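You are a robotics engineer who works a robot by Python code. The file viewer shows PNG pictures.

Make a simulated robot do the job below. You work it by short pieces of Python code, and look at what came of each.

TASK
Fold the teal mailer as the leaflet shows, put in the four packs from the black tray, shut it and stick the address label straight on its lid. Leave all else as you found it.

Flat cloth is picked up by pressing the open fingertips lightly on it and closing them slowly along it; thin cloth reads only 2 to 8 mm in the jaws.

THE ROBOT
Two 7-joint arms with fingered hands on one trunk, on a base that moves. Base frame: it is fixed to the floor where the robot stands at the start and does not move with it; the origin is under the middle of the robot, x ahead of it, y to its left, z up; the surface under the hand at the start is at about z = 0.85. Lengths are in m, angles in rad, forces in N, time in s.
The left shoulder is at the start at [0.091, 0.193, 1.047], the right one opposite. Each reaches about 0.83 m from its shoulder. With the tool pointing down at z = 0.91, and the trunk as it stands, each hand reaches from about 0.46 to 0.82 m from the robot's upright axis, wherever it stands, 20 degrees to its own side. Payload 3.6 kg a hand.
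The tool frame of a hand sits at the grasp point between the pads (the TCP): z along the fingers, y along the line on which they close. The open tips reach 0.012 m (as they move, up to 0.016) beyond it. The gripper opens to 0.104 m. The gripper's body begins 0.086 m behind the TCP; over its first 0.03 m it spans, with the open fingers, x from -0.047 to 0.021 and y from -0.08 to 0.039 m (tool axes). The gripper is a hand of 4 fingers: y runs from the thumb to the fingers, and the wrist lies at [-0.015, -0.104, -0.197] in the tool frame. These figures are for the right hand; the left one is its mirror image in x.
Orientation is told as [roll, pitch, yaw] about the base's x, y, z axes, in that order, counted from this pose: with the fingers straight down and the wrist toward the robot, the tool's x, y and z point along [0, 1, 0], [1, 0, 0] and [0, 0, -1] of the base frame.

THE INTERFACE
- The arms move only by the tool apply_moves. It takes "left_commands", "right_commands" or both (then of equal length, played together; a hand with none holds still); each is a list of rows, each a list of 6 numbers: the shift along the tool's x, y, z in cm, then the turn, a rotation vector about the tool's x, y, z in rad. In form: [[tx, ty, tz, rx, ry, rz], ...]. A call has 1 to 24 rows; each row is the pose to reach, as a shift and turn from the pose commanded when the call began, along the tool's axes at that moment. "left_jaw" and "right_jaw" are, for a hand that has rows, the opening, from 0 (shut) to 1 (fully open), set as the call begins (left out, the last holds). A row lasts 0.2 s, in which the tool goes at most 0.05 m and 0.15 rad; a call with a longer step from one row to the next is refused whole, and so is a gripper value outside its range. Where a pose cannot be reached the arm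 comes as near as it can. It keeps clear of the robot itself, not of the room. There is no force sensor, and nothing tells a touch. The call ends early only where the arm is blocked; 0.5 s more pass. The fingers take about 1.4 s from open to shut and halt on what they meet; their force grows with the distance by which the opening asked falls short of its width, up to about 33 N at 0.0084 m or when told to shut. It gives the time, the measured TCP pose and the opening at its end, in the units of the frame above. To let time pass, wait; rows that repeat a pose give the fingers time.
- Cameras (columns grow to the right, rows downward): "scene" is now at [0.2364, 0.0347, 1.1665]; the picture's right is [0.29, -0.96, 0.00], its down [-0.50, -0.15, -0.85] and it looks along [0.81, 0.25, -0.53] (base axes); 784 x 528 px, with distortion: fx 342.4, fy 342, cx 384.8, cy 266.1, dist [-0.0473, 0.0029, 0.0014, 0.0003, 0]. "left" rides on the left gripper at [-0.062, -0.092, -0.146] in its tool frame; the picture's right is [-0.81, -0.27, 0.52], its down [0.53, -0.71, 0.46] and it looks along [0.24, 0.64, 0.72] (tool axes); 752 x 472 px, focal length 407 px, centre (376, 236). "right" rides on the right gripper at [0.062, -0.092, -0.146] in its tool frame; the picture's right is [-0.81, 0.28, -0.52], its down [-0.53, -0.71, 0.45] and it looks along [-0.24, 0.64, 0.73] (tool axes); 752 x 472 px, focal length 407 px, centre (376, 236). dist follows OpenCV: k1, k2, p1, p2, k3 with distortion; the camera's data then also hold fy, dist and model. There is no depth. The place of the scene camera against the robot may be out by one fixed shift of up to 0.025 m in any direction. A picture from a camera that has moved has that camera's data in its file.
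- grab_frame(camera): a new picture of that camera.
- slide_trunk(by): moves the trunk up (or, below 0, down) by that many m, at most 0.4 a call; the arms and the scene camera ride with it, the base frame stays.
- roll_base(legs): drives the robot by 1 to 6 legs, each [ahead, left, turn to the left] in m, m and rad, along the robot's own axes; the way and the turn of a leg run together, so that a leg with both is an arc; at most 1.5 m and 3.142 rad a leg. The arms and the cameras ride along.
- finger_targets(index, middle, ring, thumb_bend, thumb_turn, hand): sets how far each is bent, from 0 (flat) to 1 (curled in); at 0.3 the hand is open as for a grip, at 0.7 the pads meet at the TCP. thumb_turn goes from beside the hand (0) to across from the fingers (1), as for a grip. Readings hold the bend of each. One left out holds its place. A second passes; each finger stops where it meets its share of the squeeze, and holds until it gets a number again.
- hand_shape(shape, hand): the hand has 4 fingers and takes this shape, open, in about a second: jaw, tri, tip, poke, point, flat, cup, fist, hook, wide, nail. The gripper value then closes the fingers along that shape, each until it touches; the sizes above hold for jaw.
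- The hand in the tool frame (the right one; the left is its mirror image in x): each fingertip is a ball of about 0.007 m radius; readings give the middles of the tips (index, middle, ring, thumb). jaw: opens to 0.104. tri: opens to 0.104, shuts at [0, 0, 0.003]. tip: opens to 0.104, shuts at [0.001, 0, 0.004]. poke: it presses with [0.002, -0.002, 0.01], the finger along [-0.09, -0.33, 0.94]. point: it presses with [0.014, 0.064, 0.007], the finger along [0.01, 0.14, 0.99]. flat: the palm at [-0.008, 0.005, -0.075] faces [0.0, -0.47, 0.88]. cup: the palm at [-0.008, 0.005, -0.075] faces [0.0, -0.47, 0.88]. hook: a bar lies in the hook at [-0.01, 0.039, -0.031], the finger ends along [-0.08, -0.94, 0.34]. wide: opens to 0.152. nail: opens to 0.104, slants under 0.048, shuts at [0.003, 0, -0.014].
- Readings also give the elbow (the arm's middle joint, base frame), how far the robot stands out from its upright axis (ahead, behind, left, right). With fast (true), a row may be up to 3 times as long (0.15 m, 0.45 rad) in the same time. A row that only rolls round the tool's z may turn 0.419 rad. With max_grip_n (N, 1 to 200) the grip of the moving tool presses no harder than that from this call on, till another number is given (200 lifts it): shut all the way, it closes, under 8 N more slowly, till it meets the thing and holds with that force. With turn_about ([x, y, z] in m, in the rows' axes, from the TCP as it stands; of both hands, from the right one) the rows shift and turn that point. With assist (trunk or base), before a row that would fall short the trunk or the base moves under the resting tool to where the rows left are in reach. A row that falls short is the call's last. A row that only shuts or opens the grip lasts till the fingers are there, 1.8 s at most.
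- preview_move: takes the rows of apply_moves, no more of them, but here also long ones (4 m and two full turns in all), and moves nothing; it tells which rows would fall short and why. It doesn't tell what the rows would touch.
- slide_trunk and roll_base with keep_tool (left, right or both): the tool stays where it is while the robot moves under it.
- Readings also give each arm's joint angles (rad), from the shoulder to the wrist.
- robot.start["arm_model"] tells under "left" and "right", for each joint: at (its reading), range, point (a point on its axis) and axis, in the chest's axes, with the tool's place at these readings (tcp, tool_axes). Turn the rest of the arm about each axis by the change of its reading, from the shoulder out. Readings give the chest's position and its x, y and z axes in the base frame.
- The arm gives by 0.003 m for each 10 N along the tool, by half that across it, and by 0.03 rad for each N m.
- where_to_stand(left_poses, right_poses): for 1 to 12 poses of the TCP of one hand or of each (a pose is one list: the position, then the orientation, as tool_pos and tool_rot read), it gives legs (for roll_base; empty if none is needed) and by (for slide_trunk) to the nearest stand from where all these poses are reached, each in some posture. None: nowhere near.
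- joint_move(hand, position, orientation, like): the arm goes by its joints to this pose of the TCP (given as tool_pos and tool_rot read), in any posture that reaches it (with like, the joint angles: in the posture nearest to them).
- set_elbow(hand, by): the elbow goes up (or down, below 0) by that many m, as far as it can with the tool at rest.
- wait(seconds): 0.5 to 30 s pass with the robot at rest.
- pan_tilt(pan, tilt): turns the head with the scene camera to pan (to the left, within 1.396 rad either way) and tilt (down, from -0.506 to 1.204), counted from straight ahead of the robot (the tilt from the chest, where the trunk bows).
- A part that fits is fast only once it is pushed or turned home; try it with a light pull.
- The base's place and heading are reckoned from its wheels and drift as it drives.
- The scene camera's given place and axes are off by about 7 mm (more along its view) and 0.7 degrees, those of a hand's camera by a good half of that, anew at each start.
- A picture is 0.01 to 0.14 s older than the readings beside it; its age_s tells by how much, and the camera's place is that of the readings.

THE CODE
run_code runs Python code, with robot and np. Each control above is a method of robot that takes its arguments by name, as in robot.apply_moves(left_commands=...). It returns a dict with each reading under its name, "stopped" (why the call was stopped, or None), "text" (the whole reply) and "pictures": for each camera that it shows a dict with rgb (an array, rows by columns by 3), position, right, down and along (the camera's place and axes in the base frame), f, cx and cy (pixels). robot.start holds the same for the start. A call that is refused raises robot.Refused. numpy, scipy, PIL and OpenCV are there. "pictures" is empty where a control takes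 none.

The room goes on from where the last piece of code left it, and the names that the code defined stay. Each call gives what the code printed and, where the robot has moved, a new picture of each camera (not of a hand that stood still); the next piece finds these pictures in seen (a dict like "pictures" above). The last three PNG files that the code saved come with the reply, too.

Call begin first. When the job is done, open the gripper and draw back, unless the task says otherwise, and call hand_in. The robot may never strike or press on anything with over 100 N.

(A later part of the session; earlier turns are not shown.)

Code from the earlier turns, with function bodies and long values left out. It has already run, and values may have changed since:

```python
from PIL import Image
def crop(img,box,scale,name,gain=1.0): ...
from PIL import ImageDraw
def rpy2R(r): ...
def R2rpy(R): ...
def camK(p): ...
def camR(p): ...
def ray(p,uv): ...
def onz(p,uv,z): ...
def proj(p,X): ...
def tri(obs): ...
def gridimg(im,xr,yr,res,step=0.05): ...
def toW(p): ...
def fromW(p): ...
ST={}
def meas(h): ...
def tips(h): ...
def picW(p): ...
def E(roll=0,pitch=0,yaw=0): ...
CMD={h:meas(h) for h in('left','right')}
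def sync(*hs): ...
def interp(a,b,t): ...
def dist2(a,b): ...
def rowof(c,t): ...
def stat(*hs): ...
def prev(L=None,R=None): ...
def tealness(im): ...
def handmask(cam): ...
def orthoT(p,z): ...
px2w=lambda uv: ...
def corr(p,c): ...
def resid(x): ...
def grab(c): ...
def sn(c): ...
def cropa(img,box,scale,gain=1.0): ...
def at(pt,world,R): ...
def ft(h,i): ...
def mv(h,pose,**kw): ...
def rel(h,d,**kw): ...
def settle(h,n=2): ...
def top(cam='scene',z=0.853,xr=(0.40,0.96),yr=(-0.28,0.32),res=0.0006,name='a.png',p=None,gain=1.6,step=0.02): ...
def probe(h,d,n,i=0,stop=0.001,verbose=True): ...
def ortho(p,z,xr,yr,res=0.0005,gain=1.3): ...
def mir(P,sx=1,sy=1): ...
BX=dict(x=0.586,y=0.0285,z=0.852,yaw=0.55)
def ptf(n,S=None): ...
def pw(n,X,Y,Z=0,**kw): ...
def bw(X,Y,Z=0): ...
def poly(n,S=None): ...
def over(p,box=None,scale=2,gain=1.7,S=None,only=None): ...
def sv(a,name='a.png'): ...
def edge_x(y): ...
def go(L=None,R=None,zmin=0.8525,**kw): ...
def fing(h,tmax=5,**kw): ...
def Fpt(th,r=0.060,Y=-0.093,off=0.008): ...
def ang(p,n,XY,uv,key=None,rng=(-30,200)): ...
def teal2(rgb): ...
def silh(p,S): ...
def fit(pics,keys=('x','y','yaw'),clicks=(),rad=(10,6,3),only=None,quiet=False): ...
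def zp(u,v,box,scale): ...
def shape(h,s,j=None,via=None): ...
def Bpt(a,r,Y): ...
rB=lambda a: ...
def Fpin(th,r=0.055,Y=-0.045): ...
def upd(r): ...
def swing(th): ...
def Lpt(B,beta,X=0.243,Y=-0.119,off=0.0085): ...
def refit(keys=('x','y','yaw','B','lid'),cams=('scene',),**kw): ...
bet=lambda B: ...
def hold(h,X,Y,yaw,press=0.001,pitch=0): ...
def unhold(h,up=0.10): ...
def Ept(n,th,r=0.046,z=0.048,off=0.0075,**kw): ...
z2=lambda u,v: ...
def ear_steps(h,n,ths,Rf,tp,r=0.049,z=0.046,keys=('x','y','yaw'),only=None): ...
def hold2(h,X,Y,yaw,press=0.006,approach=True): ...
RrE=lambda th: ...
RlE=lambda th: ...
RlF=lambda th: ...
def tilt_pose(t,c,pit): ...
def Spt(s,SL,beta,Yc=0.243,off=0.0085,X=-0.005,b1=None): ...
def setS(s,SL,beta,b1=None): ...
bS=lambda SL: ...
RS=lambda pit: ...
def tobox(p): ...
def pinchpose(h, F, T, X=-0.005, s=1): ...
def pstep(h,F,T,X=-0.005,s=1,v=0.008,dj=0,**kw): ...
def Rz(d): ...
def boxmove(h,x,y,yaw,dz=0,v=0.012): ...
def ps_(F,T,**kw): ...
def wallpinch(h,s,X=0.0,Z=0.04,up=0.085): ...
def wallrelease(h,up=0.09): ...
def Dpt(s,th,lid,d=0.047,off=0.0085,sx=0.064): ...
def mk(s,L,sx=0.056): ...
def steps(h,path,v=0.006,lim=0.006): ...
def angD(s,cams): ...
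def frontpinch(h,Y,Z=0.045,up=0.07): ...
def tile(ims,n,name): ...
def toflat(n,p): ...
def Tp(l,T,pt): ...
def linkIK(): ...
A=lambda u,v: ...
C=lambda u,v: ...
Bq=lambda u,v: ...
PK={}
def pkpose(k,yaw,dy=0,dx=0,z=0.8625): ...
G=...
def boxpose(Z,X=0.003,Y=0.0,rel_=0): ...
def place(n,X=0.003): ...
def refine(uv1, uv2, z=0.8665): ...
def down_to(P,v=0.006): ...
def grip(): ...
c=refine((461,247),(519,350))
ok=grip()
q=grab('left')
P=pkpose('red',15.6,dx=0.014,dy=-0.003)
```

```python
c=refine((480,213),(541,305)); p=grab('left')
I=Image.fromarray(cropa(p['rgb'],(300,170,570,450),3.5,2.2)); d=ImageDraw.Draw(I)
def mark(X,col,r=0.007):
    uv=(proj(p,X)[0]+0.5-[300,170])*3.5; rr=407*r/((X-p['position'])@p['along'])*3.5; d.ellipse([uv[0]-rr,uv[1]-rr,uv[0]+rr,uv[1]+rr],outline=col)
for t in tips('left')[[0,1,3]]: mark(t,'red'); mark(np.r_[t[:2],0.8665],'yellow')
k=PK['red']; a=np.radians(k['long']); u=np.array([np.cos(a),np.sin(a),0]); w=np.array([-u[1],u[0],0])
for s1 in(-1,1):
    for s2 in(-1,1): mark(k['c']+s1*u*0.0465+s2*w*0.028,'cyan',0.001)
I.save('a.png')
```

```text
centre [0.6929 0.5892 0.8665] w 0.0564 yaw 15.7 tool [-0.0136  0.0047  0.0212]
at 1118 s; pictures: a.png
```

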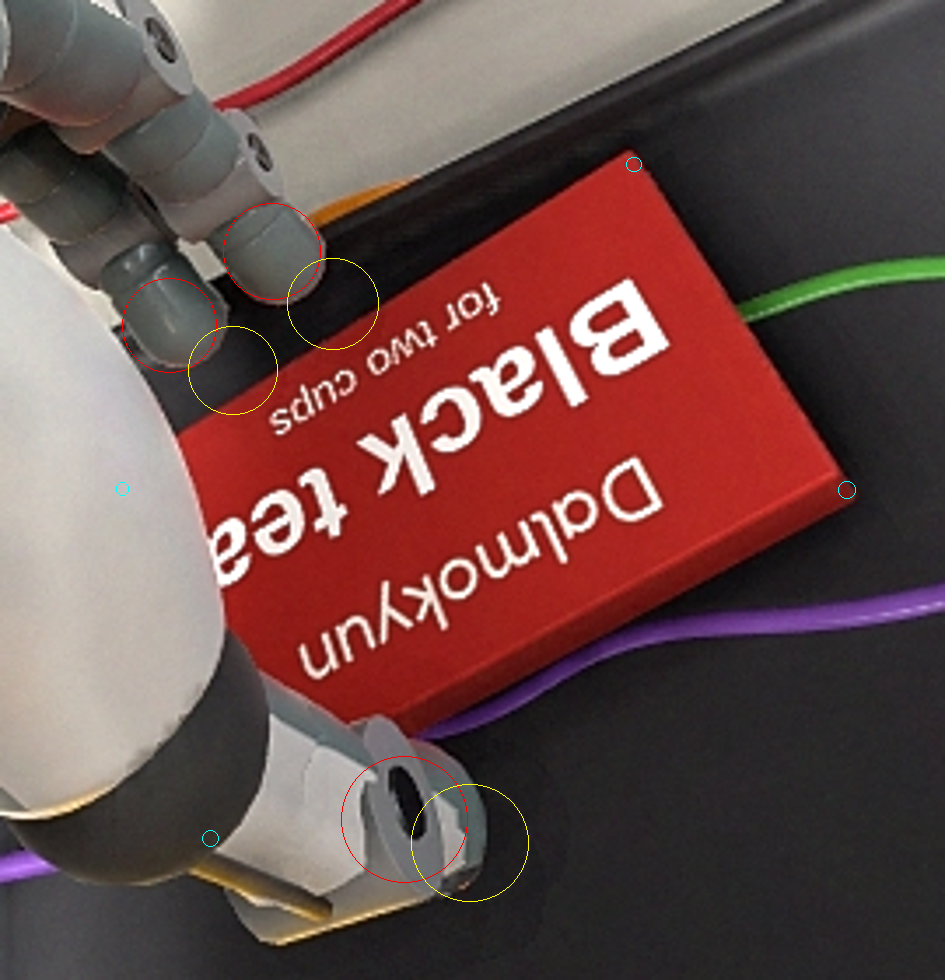

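```python
PK['red']['c'][:2]=c[:2]
P=pkpose('red',15.6,dx=0.015,dy=-0.0035); down_to(P,v=0.004); print(ST['left_fingertips']); ok=grip()
q=grab('left'); sv(q['rgb'],'a.png')
def boxpose(Z,X=0.003,Y=None,rel_=0): return at([0.002-DX,0,0.0035],bw(X,0,Z),E(0,0,BX['yaw']+rel_))
DX=0.015
if ok:
    mv('left',(np.array([0.57,0.42,0.985]),E(0,0,5)),v=0.02,w=0.08); mv('left',boxpose(0.125,X=-0.005),v=0.02,w=0.08); mv('left',boxpose(0.055),v=0.015); settle('left'); stat('left')
```

```text
lag [-0.3 -1.2 -0.2] [0.8623 0.8617 0.9203 0.8618]
[[-0.0078, 0.0387, 0.0037], [0.0096, 0.0392, 0.0042], [0.0251, -0.007, -0.0546], [-0.0002, -0.0406, 0.0038]]
gap 0.0518 [[-0.0079, 0.0324, 0.0032], [0.0078, 0.0329, 0.0033], [0.0246, -0.006, -0.0632], [0.0007, -0.0346, 0.0028]]
gap 0.0509
left pos [0.5912 0.1826 0.9105] rpy [ 0.3  0.  -5.2] err mm [0.8 1.6 0. ] deg 0.4 gap 0.0513 bend [0.51, 0.51, 1.0, 0.51, 1.0] q [2.065, 0.614, -1.293, 1.97, 0.956, -1.58, 1.18]
at 1134 s; pictures: scene, left, a.png
```

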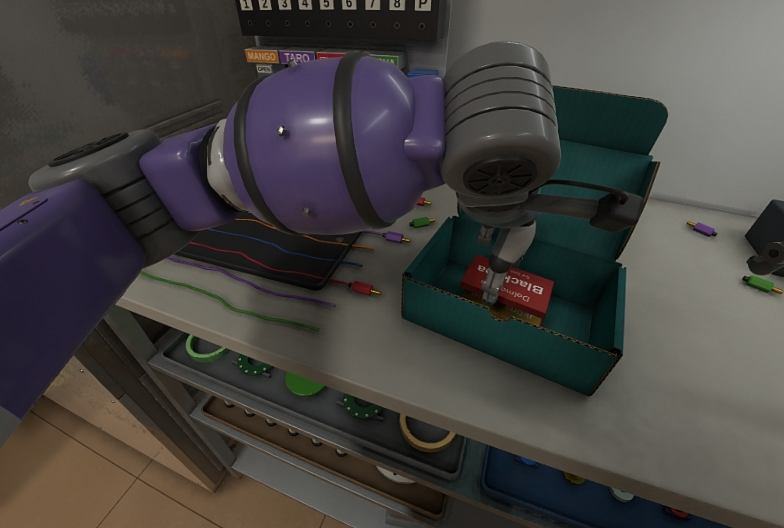

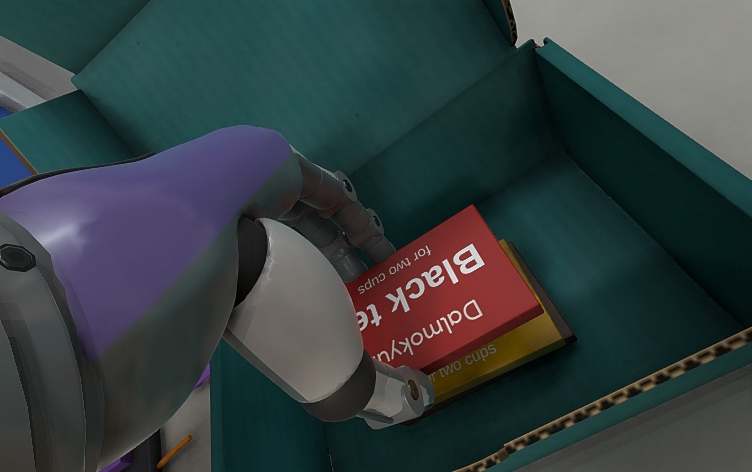

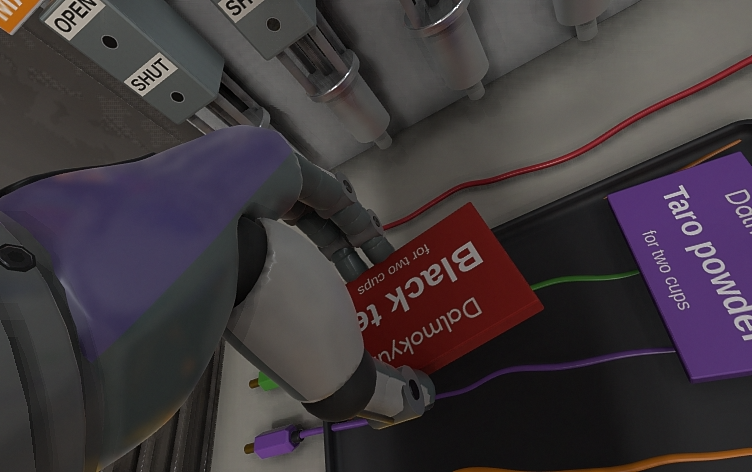

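```python
place(2,X=0.002); q=grab('left'); sv(q['rgb'],'a.png')
mv('left',(np.array([0.57,0.42,0.985]),E(0,0,20)))
P=pkpose('purple',90); prev(L=[(np.array([0.64,0.46,0.95]),E(0,0,60)),(P[0]+[0,0,0.06],P[1]),P])
```

```text
lag [-0.3  1.3 -0.2] [0.8851 0.885  0.9539 0.8862]
every row is in reach
left fingertips at the last pose, as now bent (base frame): [[0.877, 0.654, 0.863], [0.859, 0.659, 0.863], [0.831, 0.619, 0.922], [0.847, 0.581, 0.864]]
at 1141 s; pictures: scene, left, a.png
```

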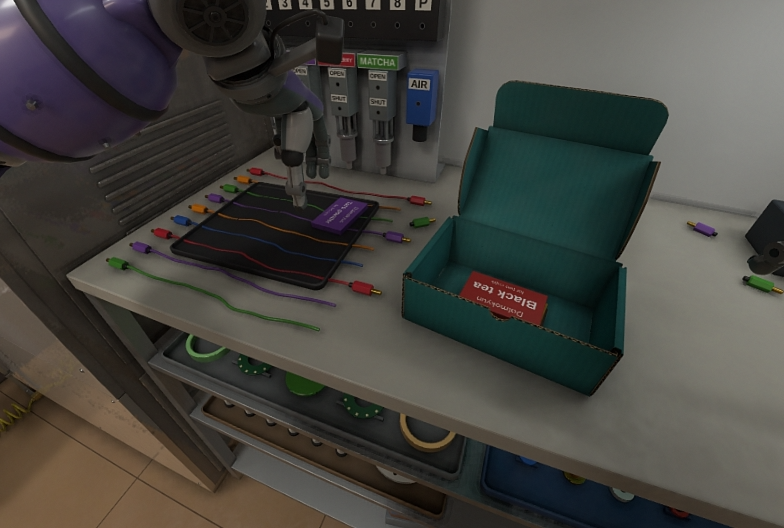

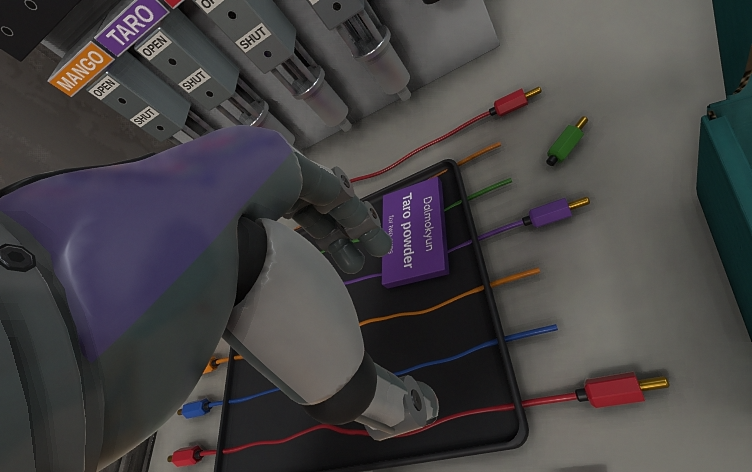

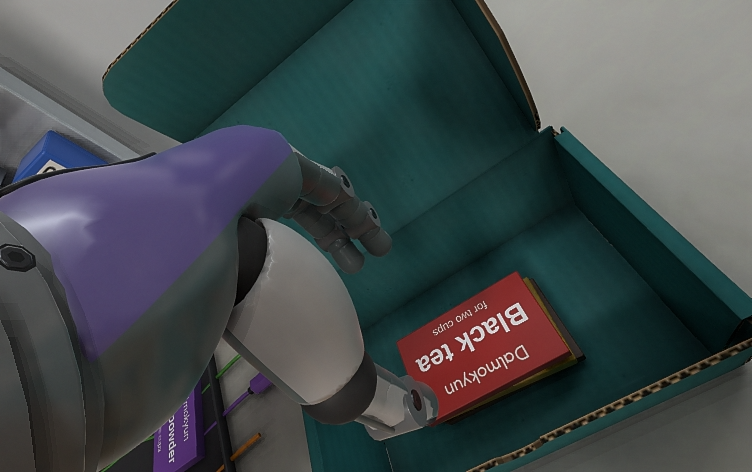

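```python
P=pkpose('purple',90,dy=0.0025,dx=0.008)
go(L=[(np.array([0.64,0.47,0.95]),E(0,0,60)),(P[0]+[0,0,0.055],P[1])],lj=0.62); mv('left',(P[0]+[0,0,0.022],P[1]),v=0.015); settle('left'); stat('left'); print(tips('left'))
p=grab('left')
I=Image.fromarray(cropa(p['rgb'],(300,170,570,450),3.5,2.2)); d=ImageDraw.Draw(I)
for t in tips('left')[[0,1,3]]: mark(t,'red'); mark(np.r_[t[:2],0.8665],'yellow',0.001)
k=PK['purple']; a=np.radians(k['long']); u=np.array([np.cos(a),np.sin(a),0]); w=np.array([-u[1],u[0],0])
for s1 in(-1,1):
    for s2 in(-1,1): mark(k['c']+s1*u*0.0465+s2*w*0.028,'cyan',0.001)
I.save('a.png')
```

```text
left pos [0.689  0.468  0.8875] rpy [ 0.   0.  89.9] err mm [ 1.1 -0.7 -0.5] deg 0.1 gap 0.0643 bend [0.45, 0.45, 0.95, 0.45, 0.99] q [2.086, 0.571, -1.29, 1.035, 0.756, -1.96, 1.834]
[[0.6978 0.5064 0.8836]
 [0.6798 0.5073 0.8836]
 [0.6636 0.4605 0.9426]
 [0.6888 0.4283 0.8848]]
at 1146 s; pictures: scene, left, a.png
```

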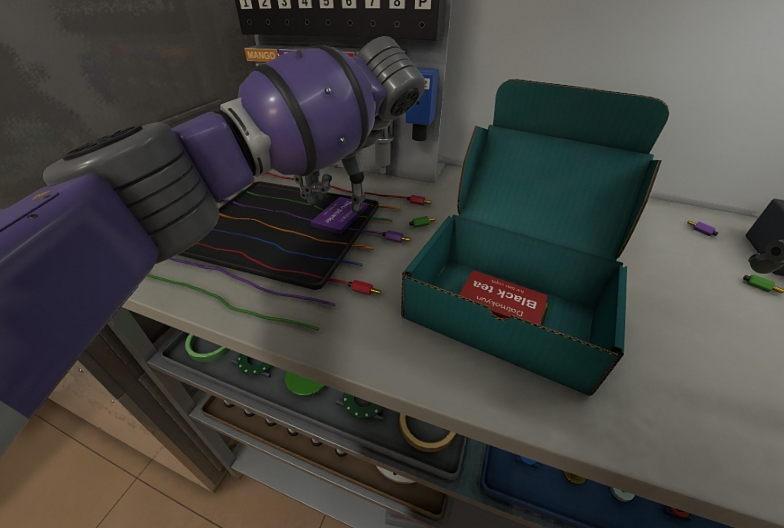

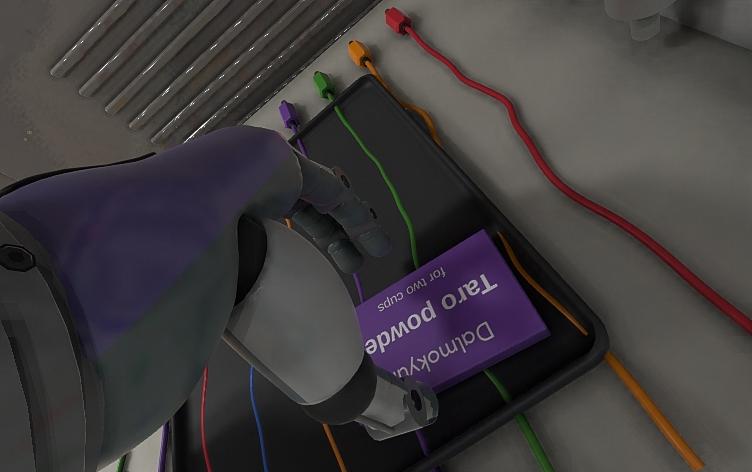

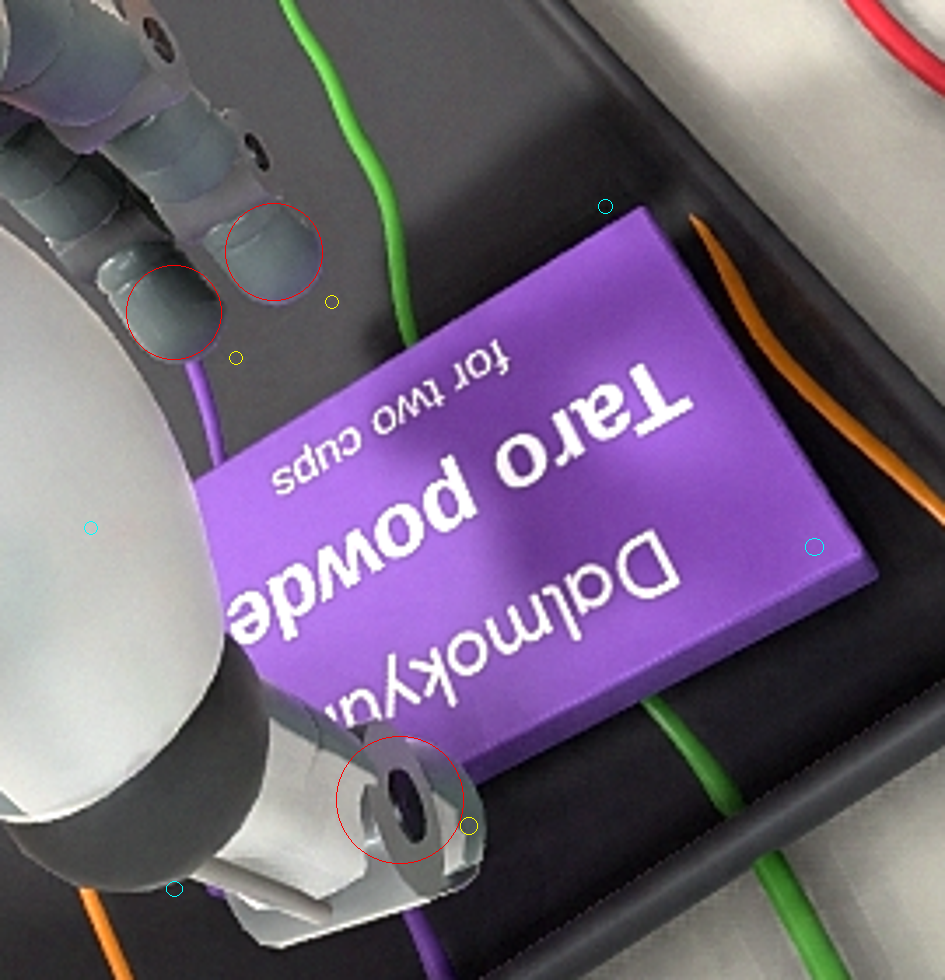

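```python
c=refine((300+639/3.5-0.4,170+208/3.5-0.4),(300+860/3.5-0.4,170+550/3.5-0.4)); PK['purple']['c'][:2]=c[:2]
P=pkpose('purple',90,dy=0.002,dx=0.008); down_to(P,v=0.004); print(ST['left_fingertips']); 
go(L=(None,None),lj=0,max_grip_n=10,hold=6); print('gap',ST['left_finger_gap'])
rel('left',[0,0,0.02],v=0.005); mv('left',(CMD['left'][0]+[-0.03,0.005,0.02],E(0,0,78)),v=0.012,w=0.06); stat('left')
ok=ST['left_finger_gap']>0.045; q=grab('left'); sv(q['rgb'],'a.png'); DX=0.008
if ok:
    go(L=[(np.array([0.60,0.46,0.95]),E(0,0,45)),(np.array([0.57,0.42,0.985]),E(0,0,5)),boxpose(0.125,X=-0.005)],v=0.02,w=0.08); mv('left',boxpose(0.065),v=0.015); settle('left'); stat('left')
```

```text
centre [0.6978 0.463  0.8665] w 0.0556 yaw 90.3 tool [-0.0088 -0.005   0.021 ]
lag [-0.7  2.3 -0.9] [0.8612 0.8612 0.9202 0.8624]
[[-0.0088, 0.0384, 0.0039], [0.0092, 0.0392, 0.0039], [0.0253, -0.0076, -0.0551], [0.0001, -0.0397, 0.0027]]
gap 0.0526
left pos [0.6614 0.4698 0.9052] rpy [ 0.   0.  78.4] err mm [-0.6 -0.4  0. ] deg 0.4 gap 0.0523 bend [0.5, 0.5, 1.0, 0.49, 1.0] q [2.068, 0.738, -1.267, 1.349, 0.791, -1.969, 1.754]
left pos [0.5887 0.1745 0.9202] rpy [ 0.2  0.1 -4.8] err mm [-1.   0.5 -0.3] deg 0.3 gap 0.0522 bend [0.5, 0.5, 1.0, 0.5, 1.0] q [2.094, 0.592, -1.307, 1.957, 0.981, -1.583, 1.199]
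at 1163 s; pictures: scene, left, a.png
```

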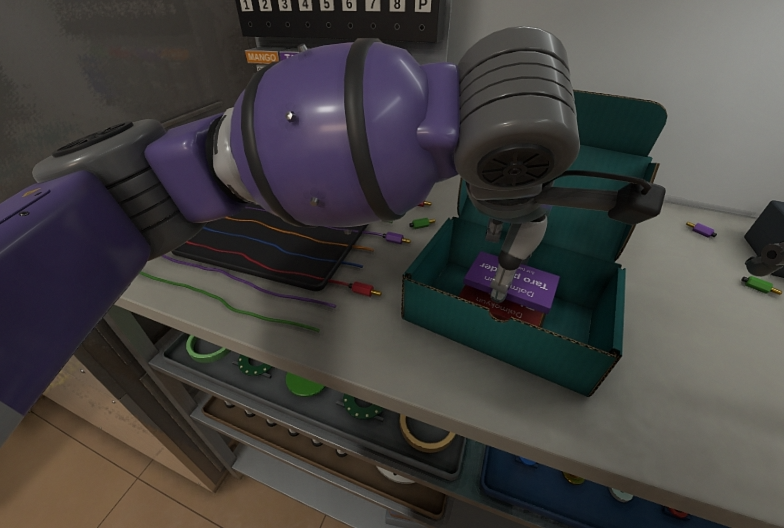

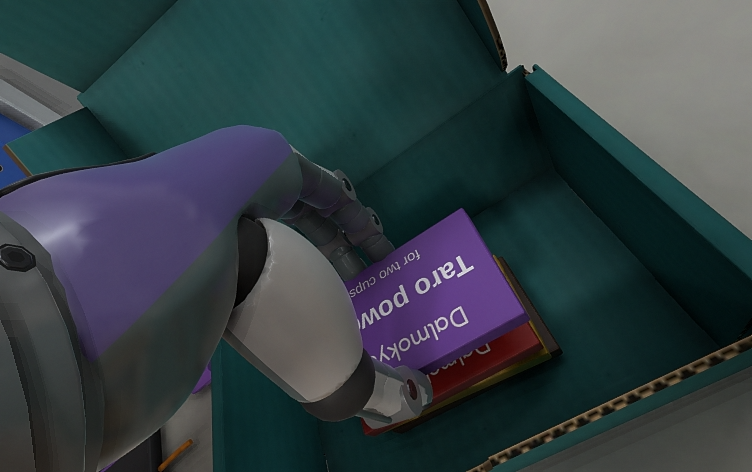

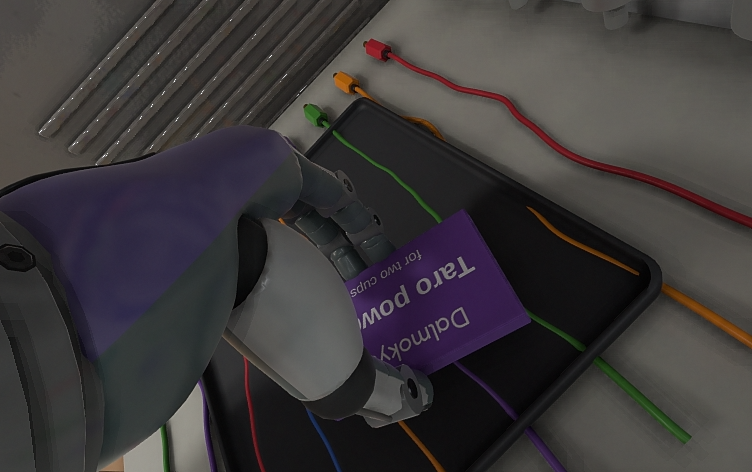

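```python
place(3,X=0.001); q=grab('left'); sv(q['rgb'],'a.png')
mv('left',(np.array([0.52,0.36,1.03]),E(0,0,-15)))
ps=refit(('x','y','yaw','lid','T','F'),('scene','left','right'),rad=(8,5,3)); sv(over(ps[0],(380,60,690,410),2.6),'s.png')
```

```text
lag [-0.3  0.2 -1. ] [0.8957 0.8961 0.9668 0.8975]
fit {'x': 0.5886, 'y': 0.1666, 'yaw': -5.5, 'lid': -35.8, 'T': 60.3, 'F': 85.2} n 699 med px 1.31
at 1170 s; pictures: scene, left, a.png, s.png
```

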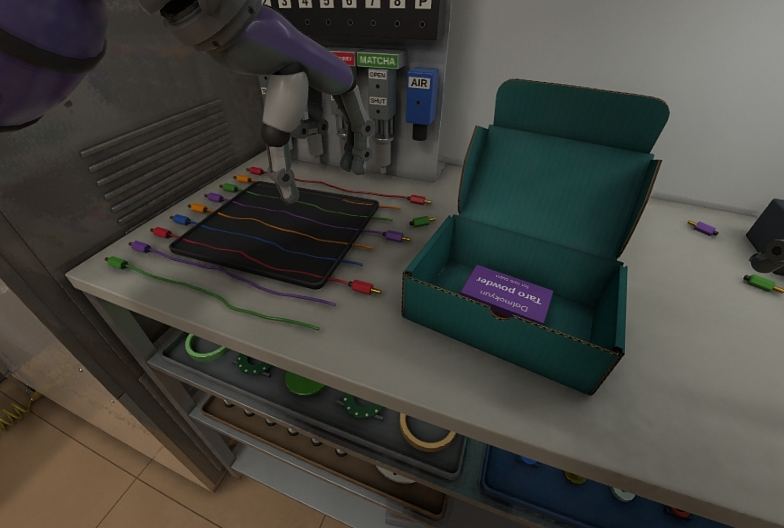

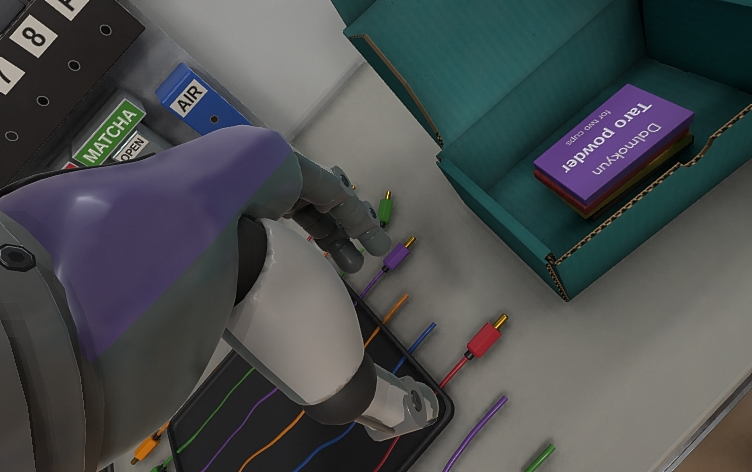

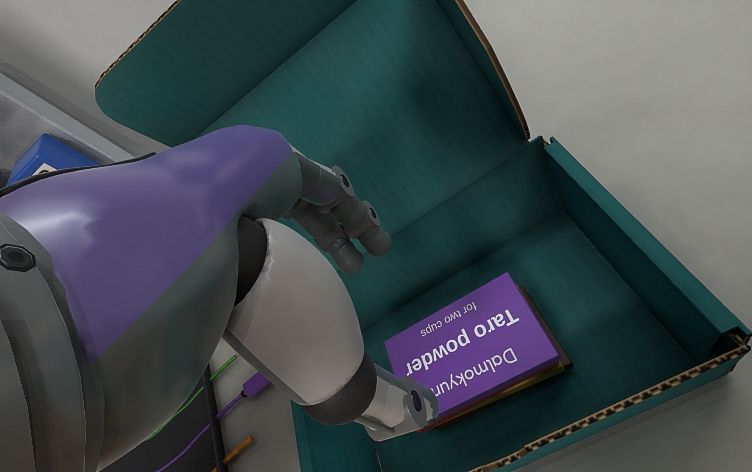

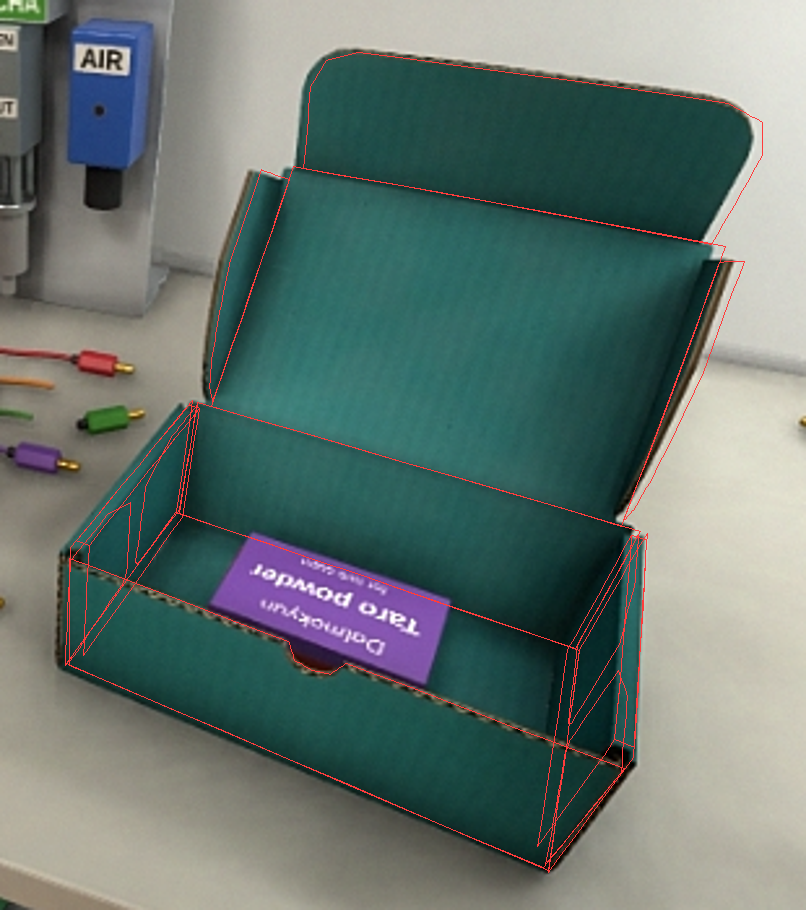

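```python
upd(robot.pan_tilt(pan=0.0,tilt=0.75))
mv('left',(np.array([0.49,0.43,1.03]),E(0,0,-25))); shape('left','jaw',1.0)
mv('right',(np.array([0.49,0.0,1.02]),E(0,0,5))); shape('right','jaw',0.3)
ps=refit(('x','y','yaw','lid','T','F'),('scene','right'),rad=(8,5,3))
frontpinch('right',-0.035,Z=0.05,up=0.06)
c0=np.array([BX['x'],BX['y']]); y0=BX['yaw']
for t in (0.2,0.4,0.6,0.8,1):
    c=c0+(np.array([0.585,0.10])-c0)*min(1,t*1.4); boxmove('right',c[0],c[1],y0+(88-y0)*t,dz=0.0002,v=0.01)
stat('right')
wallrelease('right',0.07)
mv('right',(np.array([0.54,-0.10,1.0]),E(0,-10,75)))
BX['yaw']=82; ps=refit(('x','y','yaw','lid','T'),('scene','right'),rad=(20,10,5,3)); sv(over(ps[0],(200,0,600,380),2.2),'s.png')
```

```text
left jaw [0.3, 0.3, 0.3, 0.32, 0.97] [[-0.0055, 0.0589, 0.0033], [0.011, 0.0588, 0.0042], [0.0269, 0.0601, 0.0007], [-0.0003, -0.0592, 0.0019]]
right jaw [0.58, 0.58, 0.58, 0.57, 1.0] [[0.0056, 0.0228, 0.004], [-0.0105, 0.0229, 0.0046], [-0.0267, 0.0241, 0.0], [-0.0004, -0.0245, 0.0031]]
fit {'x': 0.5888, 'y': 0.164, 'yaw': -4.1, 'lid': -39.7, 'T': 56.0, 'F': 86.8} n 570 med px 0.78
[[-0.0678, -0.0252, 0.0516], [-0.0678, -0.0459, 0.052], [-0.0677, -0.0621, 0.0546], [-0.0789, -0.0322, 0.052]]
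right pos [0.6188 0.0289 0.9055] rpy [-0.  -0.1 88.1] err mm [ 1.3 -0.1 -0.4] deg 0.1 gap 0.0 bend [0.71, 0.71, 0.72, 0.68, 1.0] q [2.218, 0.646, -1.52, 1.337, 2.086, -1.234, -0.913]
fit {'x': 0.5975, 'y': 0.1034, 'yaw': 76.7, 'lid': -35.7, 'T': 60.0} n 569 med px 1.02
at 1203 s; pictures: scene, right, left, s.png
```

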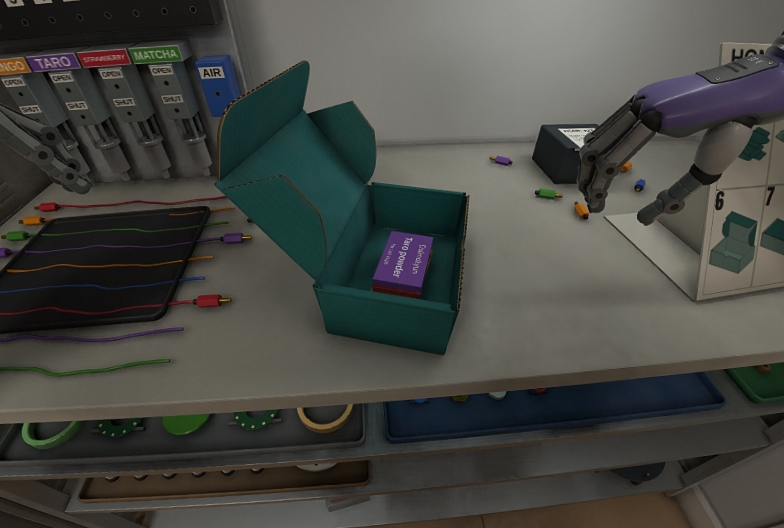

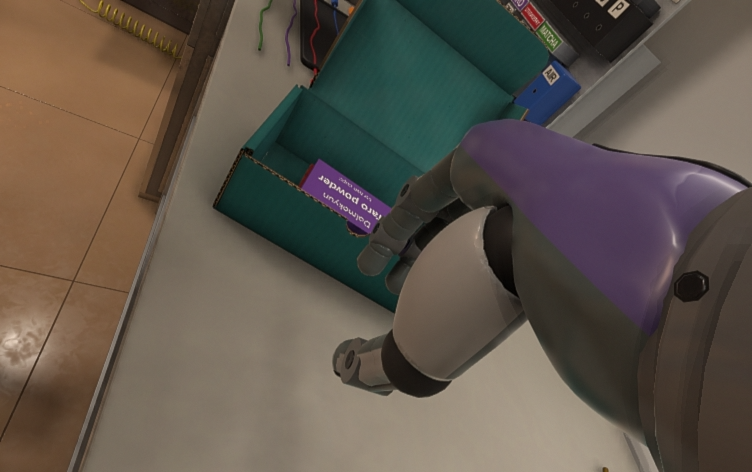

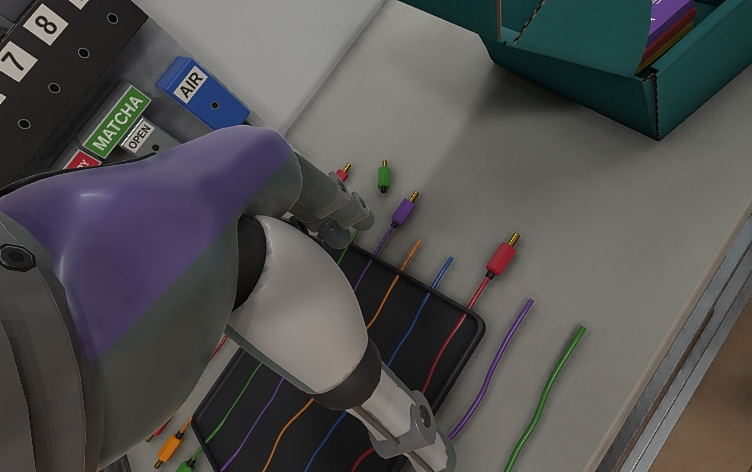

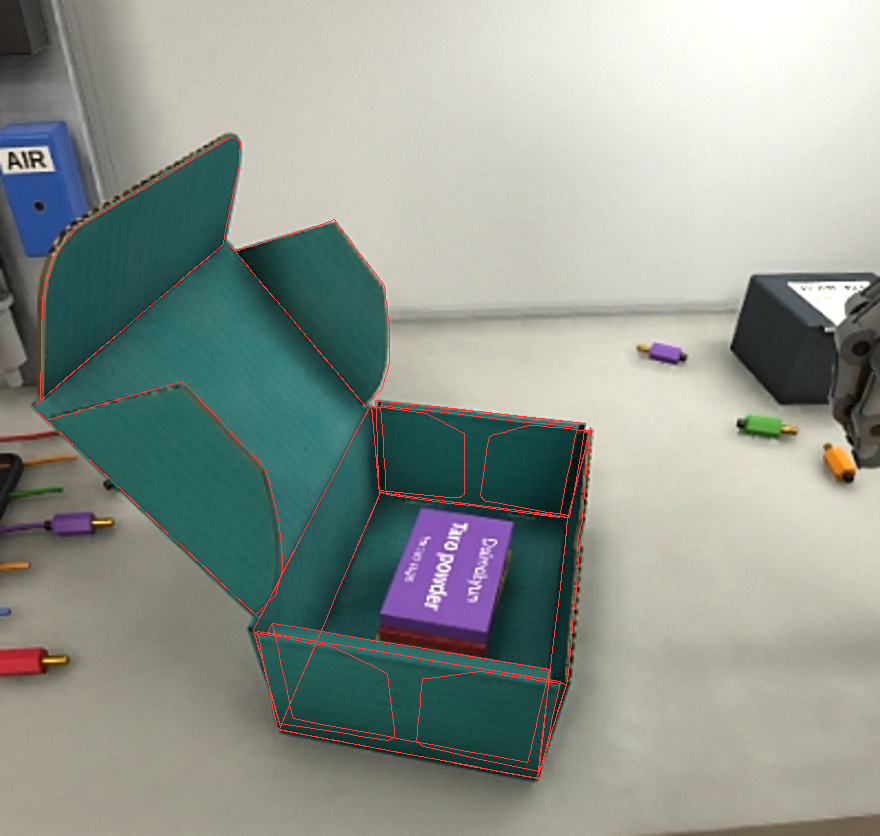

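```python
go(R=(None,None),rj=0.6,hold=3); tF=np.array(ST['right_fingertips'])[:2].mean(0); print(tF)
def Tq(tp,l,T,pt,r=0.04,off=0.0085,Y=0.0): return at(tp,pw('T',0.269+r,Y,-off,lid=l,T=T),E(0,pt,BX['yaw']))
l0=BX['lid']
P=Tq(tF,l0,59,-8,off=0.022)
s1=[Tq(tF,l,T,pt) for l,T,pt in [(l0,59,-8),(-25,66,-8),(-10,73,-8),(5,76,-8),(18,77,-8),(30,77,-8)]]
prev(R=[(P[0]+[0,0,0.05],P[1]),P]+s1)
mv('right',(np.array([0.57,0.0,1.13]),P[1])); mv('right',(P[0]+[0,0,0.055],P[1])); settle('right'); mv('right',P,v=0.015)
steps('right',s1[:4],v=0.008,lim=0.008)
BX.update(lid=5,T=72); ps=refit(('x','y','yaw','lid','T'),('scene','left'),rad=(16,8,4)); sv(over(ps[0],(200,0,600,380),2.2),'s.png')
```

```text
[-0.0028  0.0379  0.0043]
every row is in reach
right fingertips at the last pose, as now bent (base frame): [[0.645, 0.274, 1.039], [0.66, 0.266, 1.039], [0.675, 0.258, 1.043], [0.614, 0.204, 1.029]]
 err [-0.   1.2 -2.6] q [ 2.44  0.27 -1.45  1.17  2.06 -1.12 -0.43]
 err [ 0.7  1.7 -1.4] q [ 2.46  0.37 -1.45  1.25  2.09 -1.14 -0.44]
 err [-0.5  2.4 -0.3] q [ 2.45  0.49 -1.42  1.36  2.09 -1.18 -0.44]
 err [-0.6  0.7 -3.3] q [ 2.45  0.61 -1.42  1.45  2.12 -1.18 -0.47]
fit {'x': 0.5963, 'y': 0.1038, 'yaw': 76.8, 'lid': 6.4, 'T': 76.6} n 477 med px 0.57
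at 1217 s; pictures: scene, right, s.png
```

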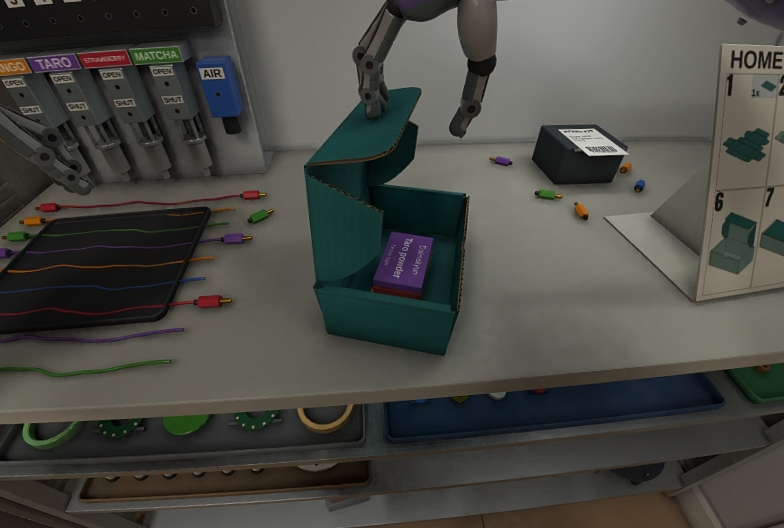

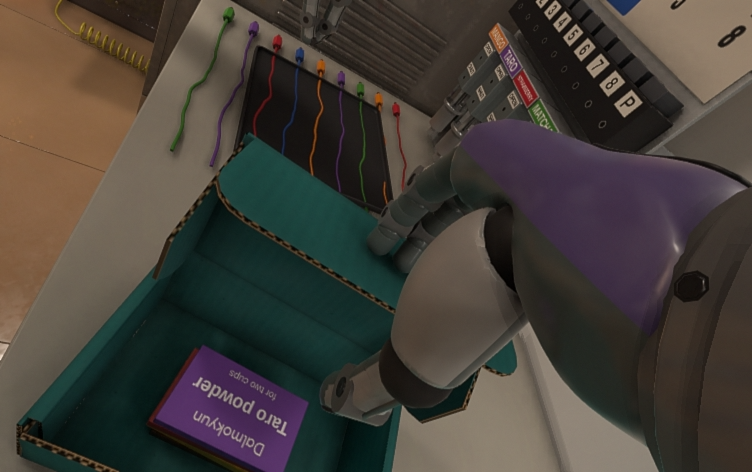

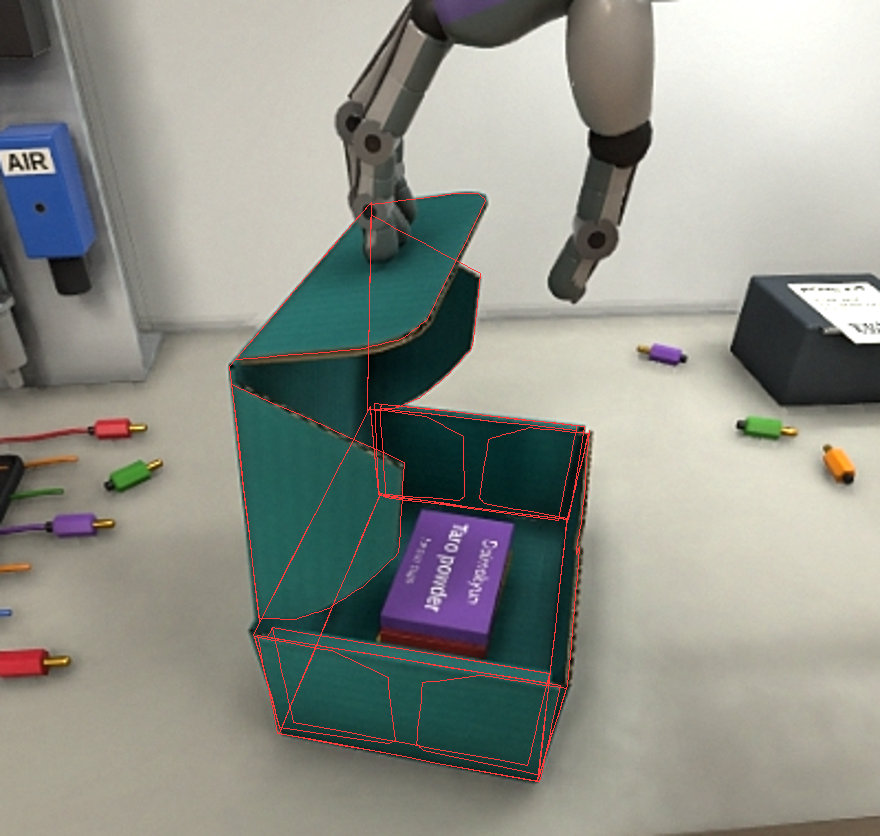

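```python
steps('right',[Tq(tF,l,T,pt) for l,T,pt in [(18,77,-8),(28,77,-9),(37,77,-10),(45,77,-12)]],v=0.006,lim=0.007)
BX.update(lid=44,T=77); ps=refit(('x','y','yaw','lid','T'),('scene','left'),rad=(16,8,4)); pr=grab('right'); tile([over(ps[0],(280,120,520,380),3.2),cropa(ps[1]['rgb'],(452,0,752,260),3.2,1.8)],2,'s.png')
```

```text
err [-0.6  2.  -1.6] q [ 2.41  0.71 -1.4   1.52  2.11 -1.19 -0.5 ]
 err [ 0.3  1.9 -1.9] q [ 2.4   0.79 -1.43  1.58  2.14 -1.16 -0.54]
 err [-1.7  1.3 -2.8] q [ 2.35  0.85 -1.42  1.62  2.14 -1.14 -0.58]
 err [-1.   1.9 -2. ] q [ 2.29  0.92 -1.4   1.67  2.15 -1.1  -0.63]
fit {'x': 0.5964, 'y': 0.1028, 'yaw': 76.6, 'lid': 42.8, 'T': 83.3} n 438 med px 0.44
at 1222 s; pictures: scene, right, s.png
```

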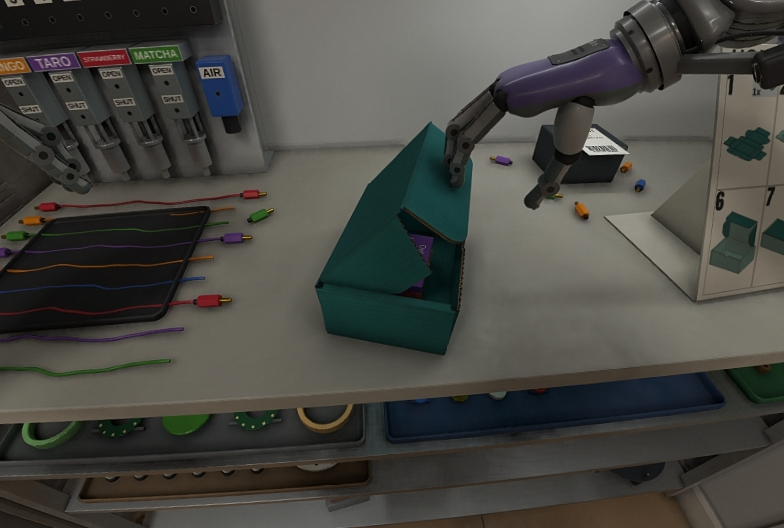

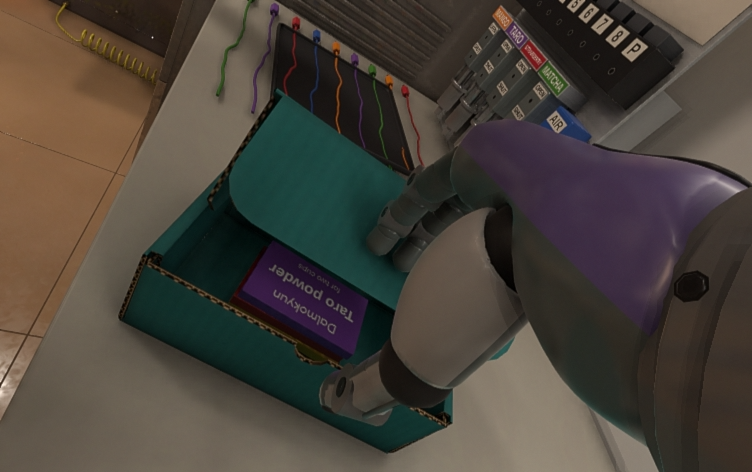

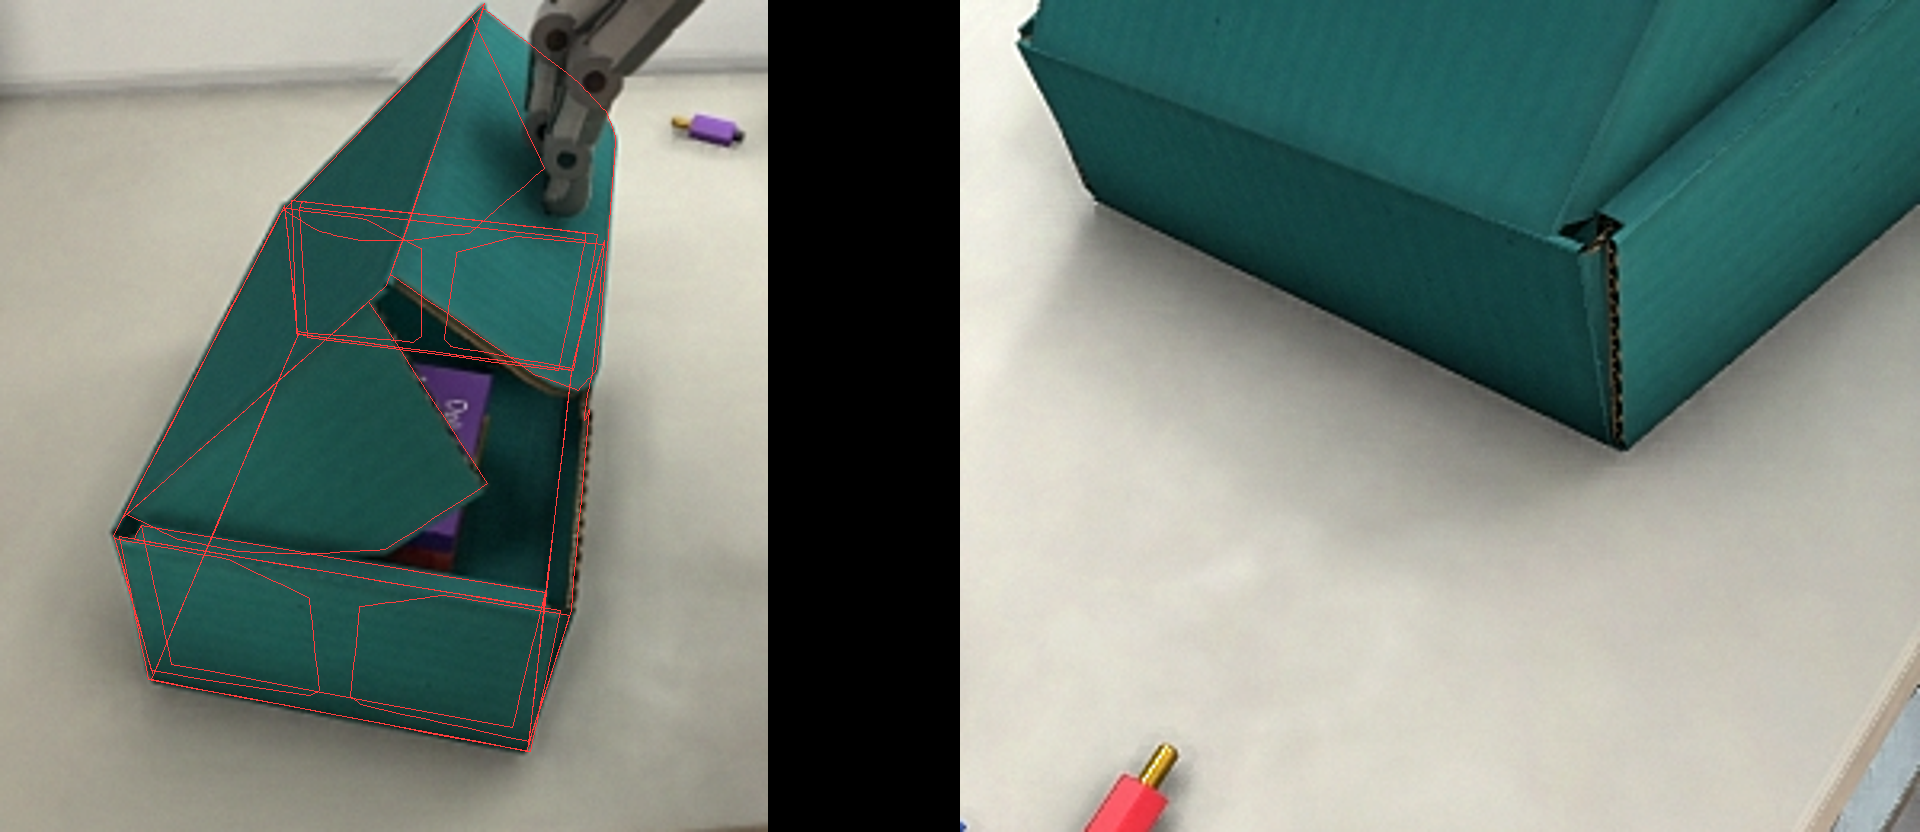

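```python
BX.update(B=92,lid=37); fit(ps,('x','y','yaw','lid','T','F'),rad=(8,4,3))
pm,Rm=meas('right'); print('finger on tuck',toflat('T',pm+Rm@tF))
TL=np.array(ST['left_fingertips']); mid=(TL[0]+TL[3])/2
best=None
for dy in np.arange(-8,8,0.25):
    R=E(-15,0,BX['yaw']-90+dy); d=Rz(-BX['yaw'])@R@(TL[0]-TL[3])
    if best is None or abs(d[0])<best[0]: best=(abs(d[0]),dy,R,d)
print(best[1],best[3]); RB=best[2]
PB=at(mid,bw(0.0755,0.0,0.04),RB); PB0=at(mid,bw(0.10,0.0,0.04),RB)
prev(L=[(PB0[0]+[0,0.02,0.1],RB),PB0,PB])
mv('left',(PB0[0]+[0,0.02,0.10],RB)); mv('left',PB0,v=0.02); settle('left'); mv('left',PB,v=0.005); stat('left'); print(tobox(tips('left')).round(4))
ps=refit(('x','y','yaw','lid','T'),('scene','left','right'),rad=(8,4,3)); tile([over(ps[0],(260,120,500,380),3.2),over(ps[2],(100,80,470,470),2.1)],2,'s.png')
```

```text
fit {'x': 0.5962, 'y': 0.1025, 'yaw': 77.0, 'lid': 35.0, 'T': 88.8, 'F': 88.7} n 319 med px 0.51
finger on tuck [ 0.3127  0.0017 -0.0056]
2.5 [-0.0002 -0.1182 -0.    ]
every row is in reach
left fingertips at the last pose, as now bent (base frame): [[0.751, 0.333, 0.892], [0.758, 0.348, 0.886], [0.766, 0.362, 0.885], [0.648, 0.39, 0.891]]
left pos [0.6142 0.1801 0.8945] rpy [-14.7   0.1 -10.4] err mm [0.2 0.6 0.7] deg 0.4 gap 0.1018 bend [0.3, 0.3, 0.3, 0.32, 0.98] q [1.887, 0.71, -1.176, 1.873, 1.042, -1.257, 1.018]
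[[ 0.0771 -0.0589  0.0407]
 [ 0.0919 -0.0583  0.0355]
 [ 0.1082 -0.0589  0.0349]
 [ 0.0775  0.0589  0.0407]]
fit {'x': 0.5955, 'y': 0.1004, 'yaw': 76.8, 'lid': 34.9, 'T': 92.7} n 384 med px 0.63
at 1229 s; pictures: scene, left, s.png
```

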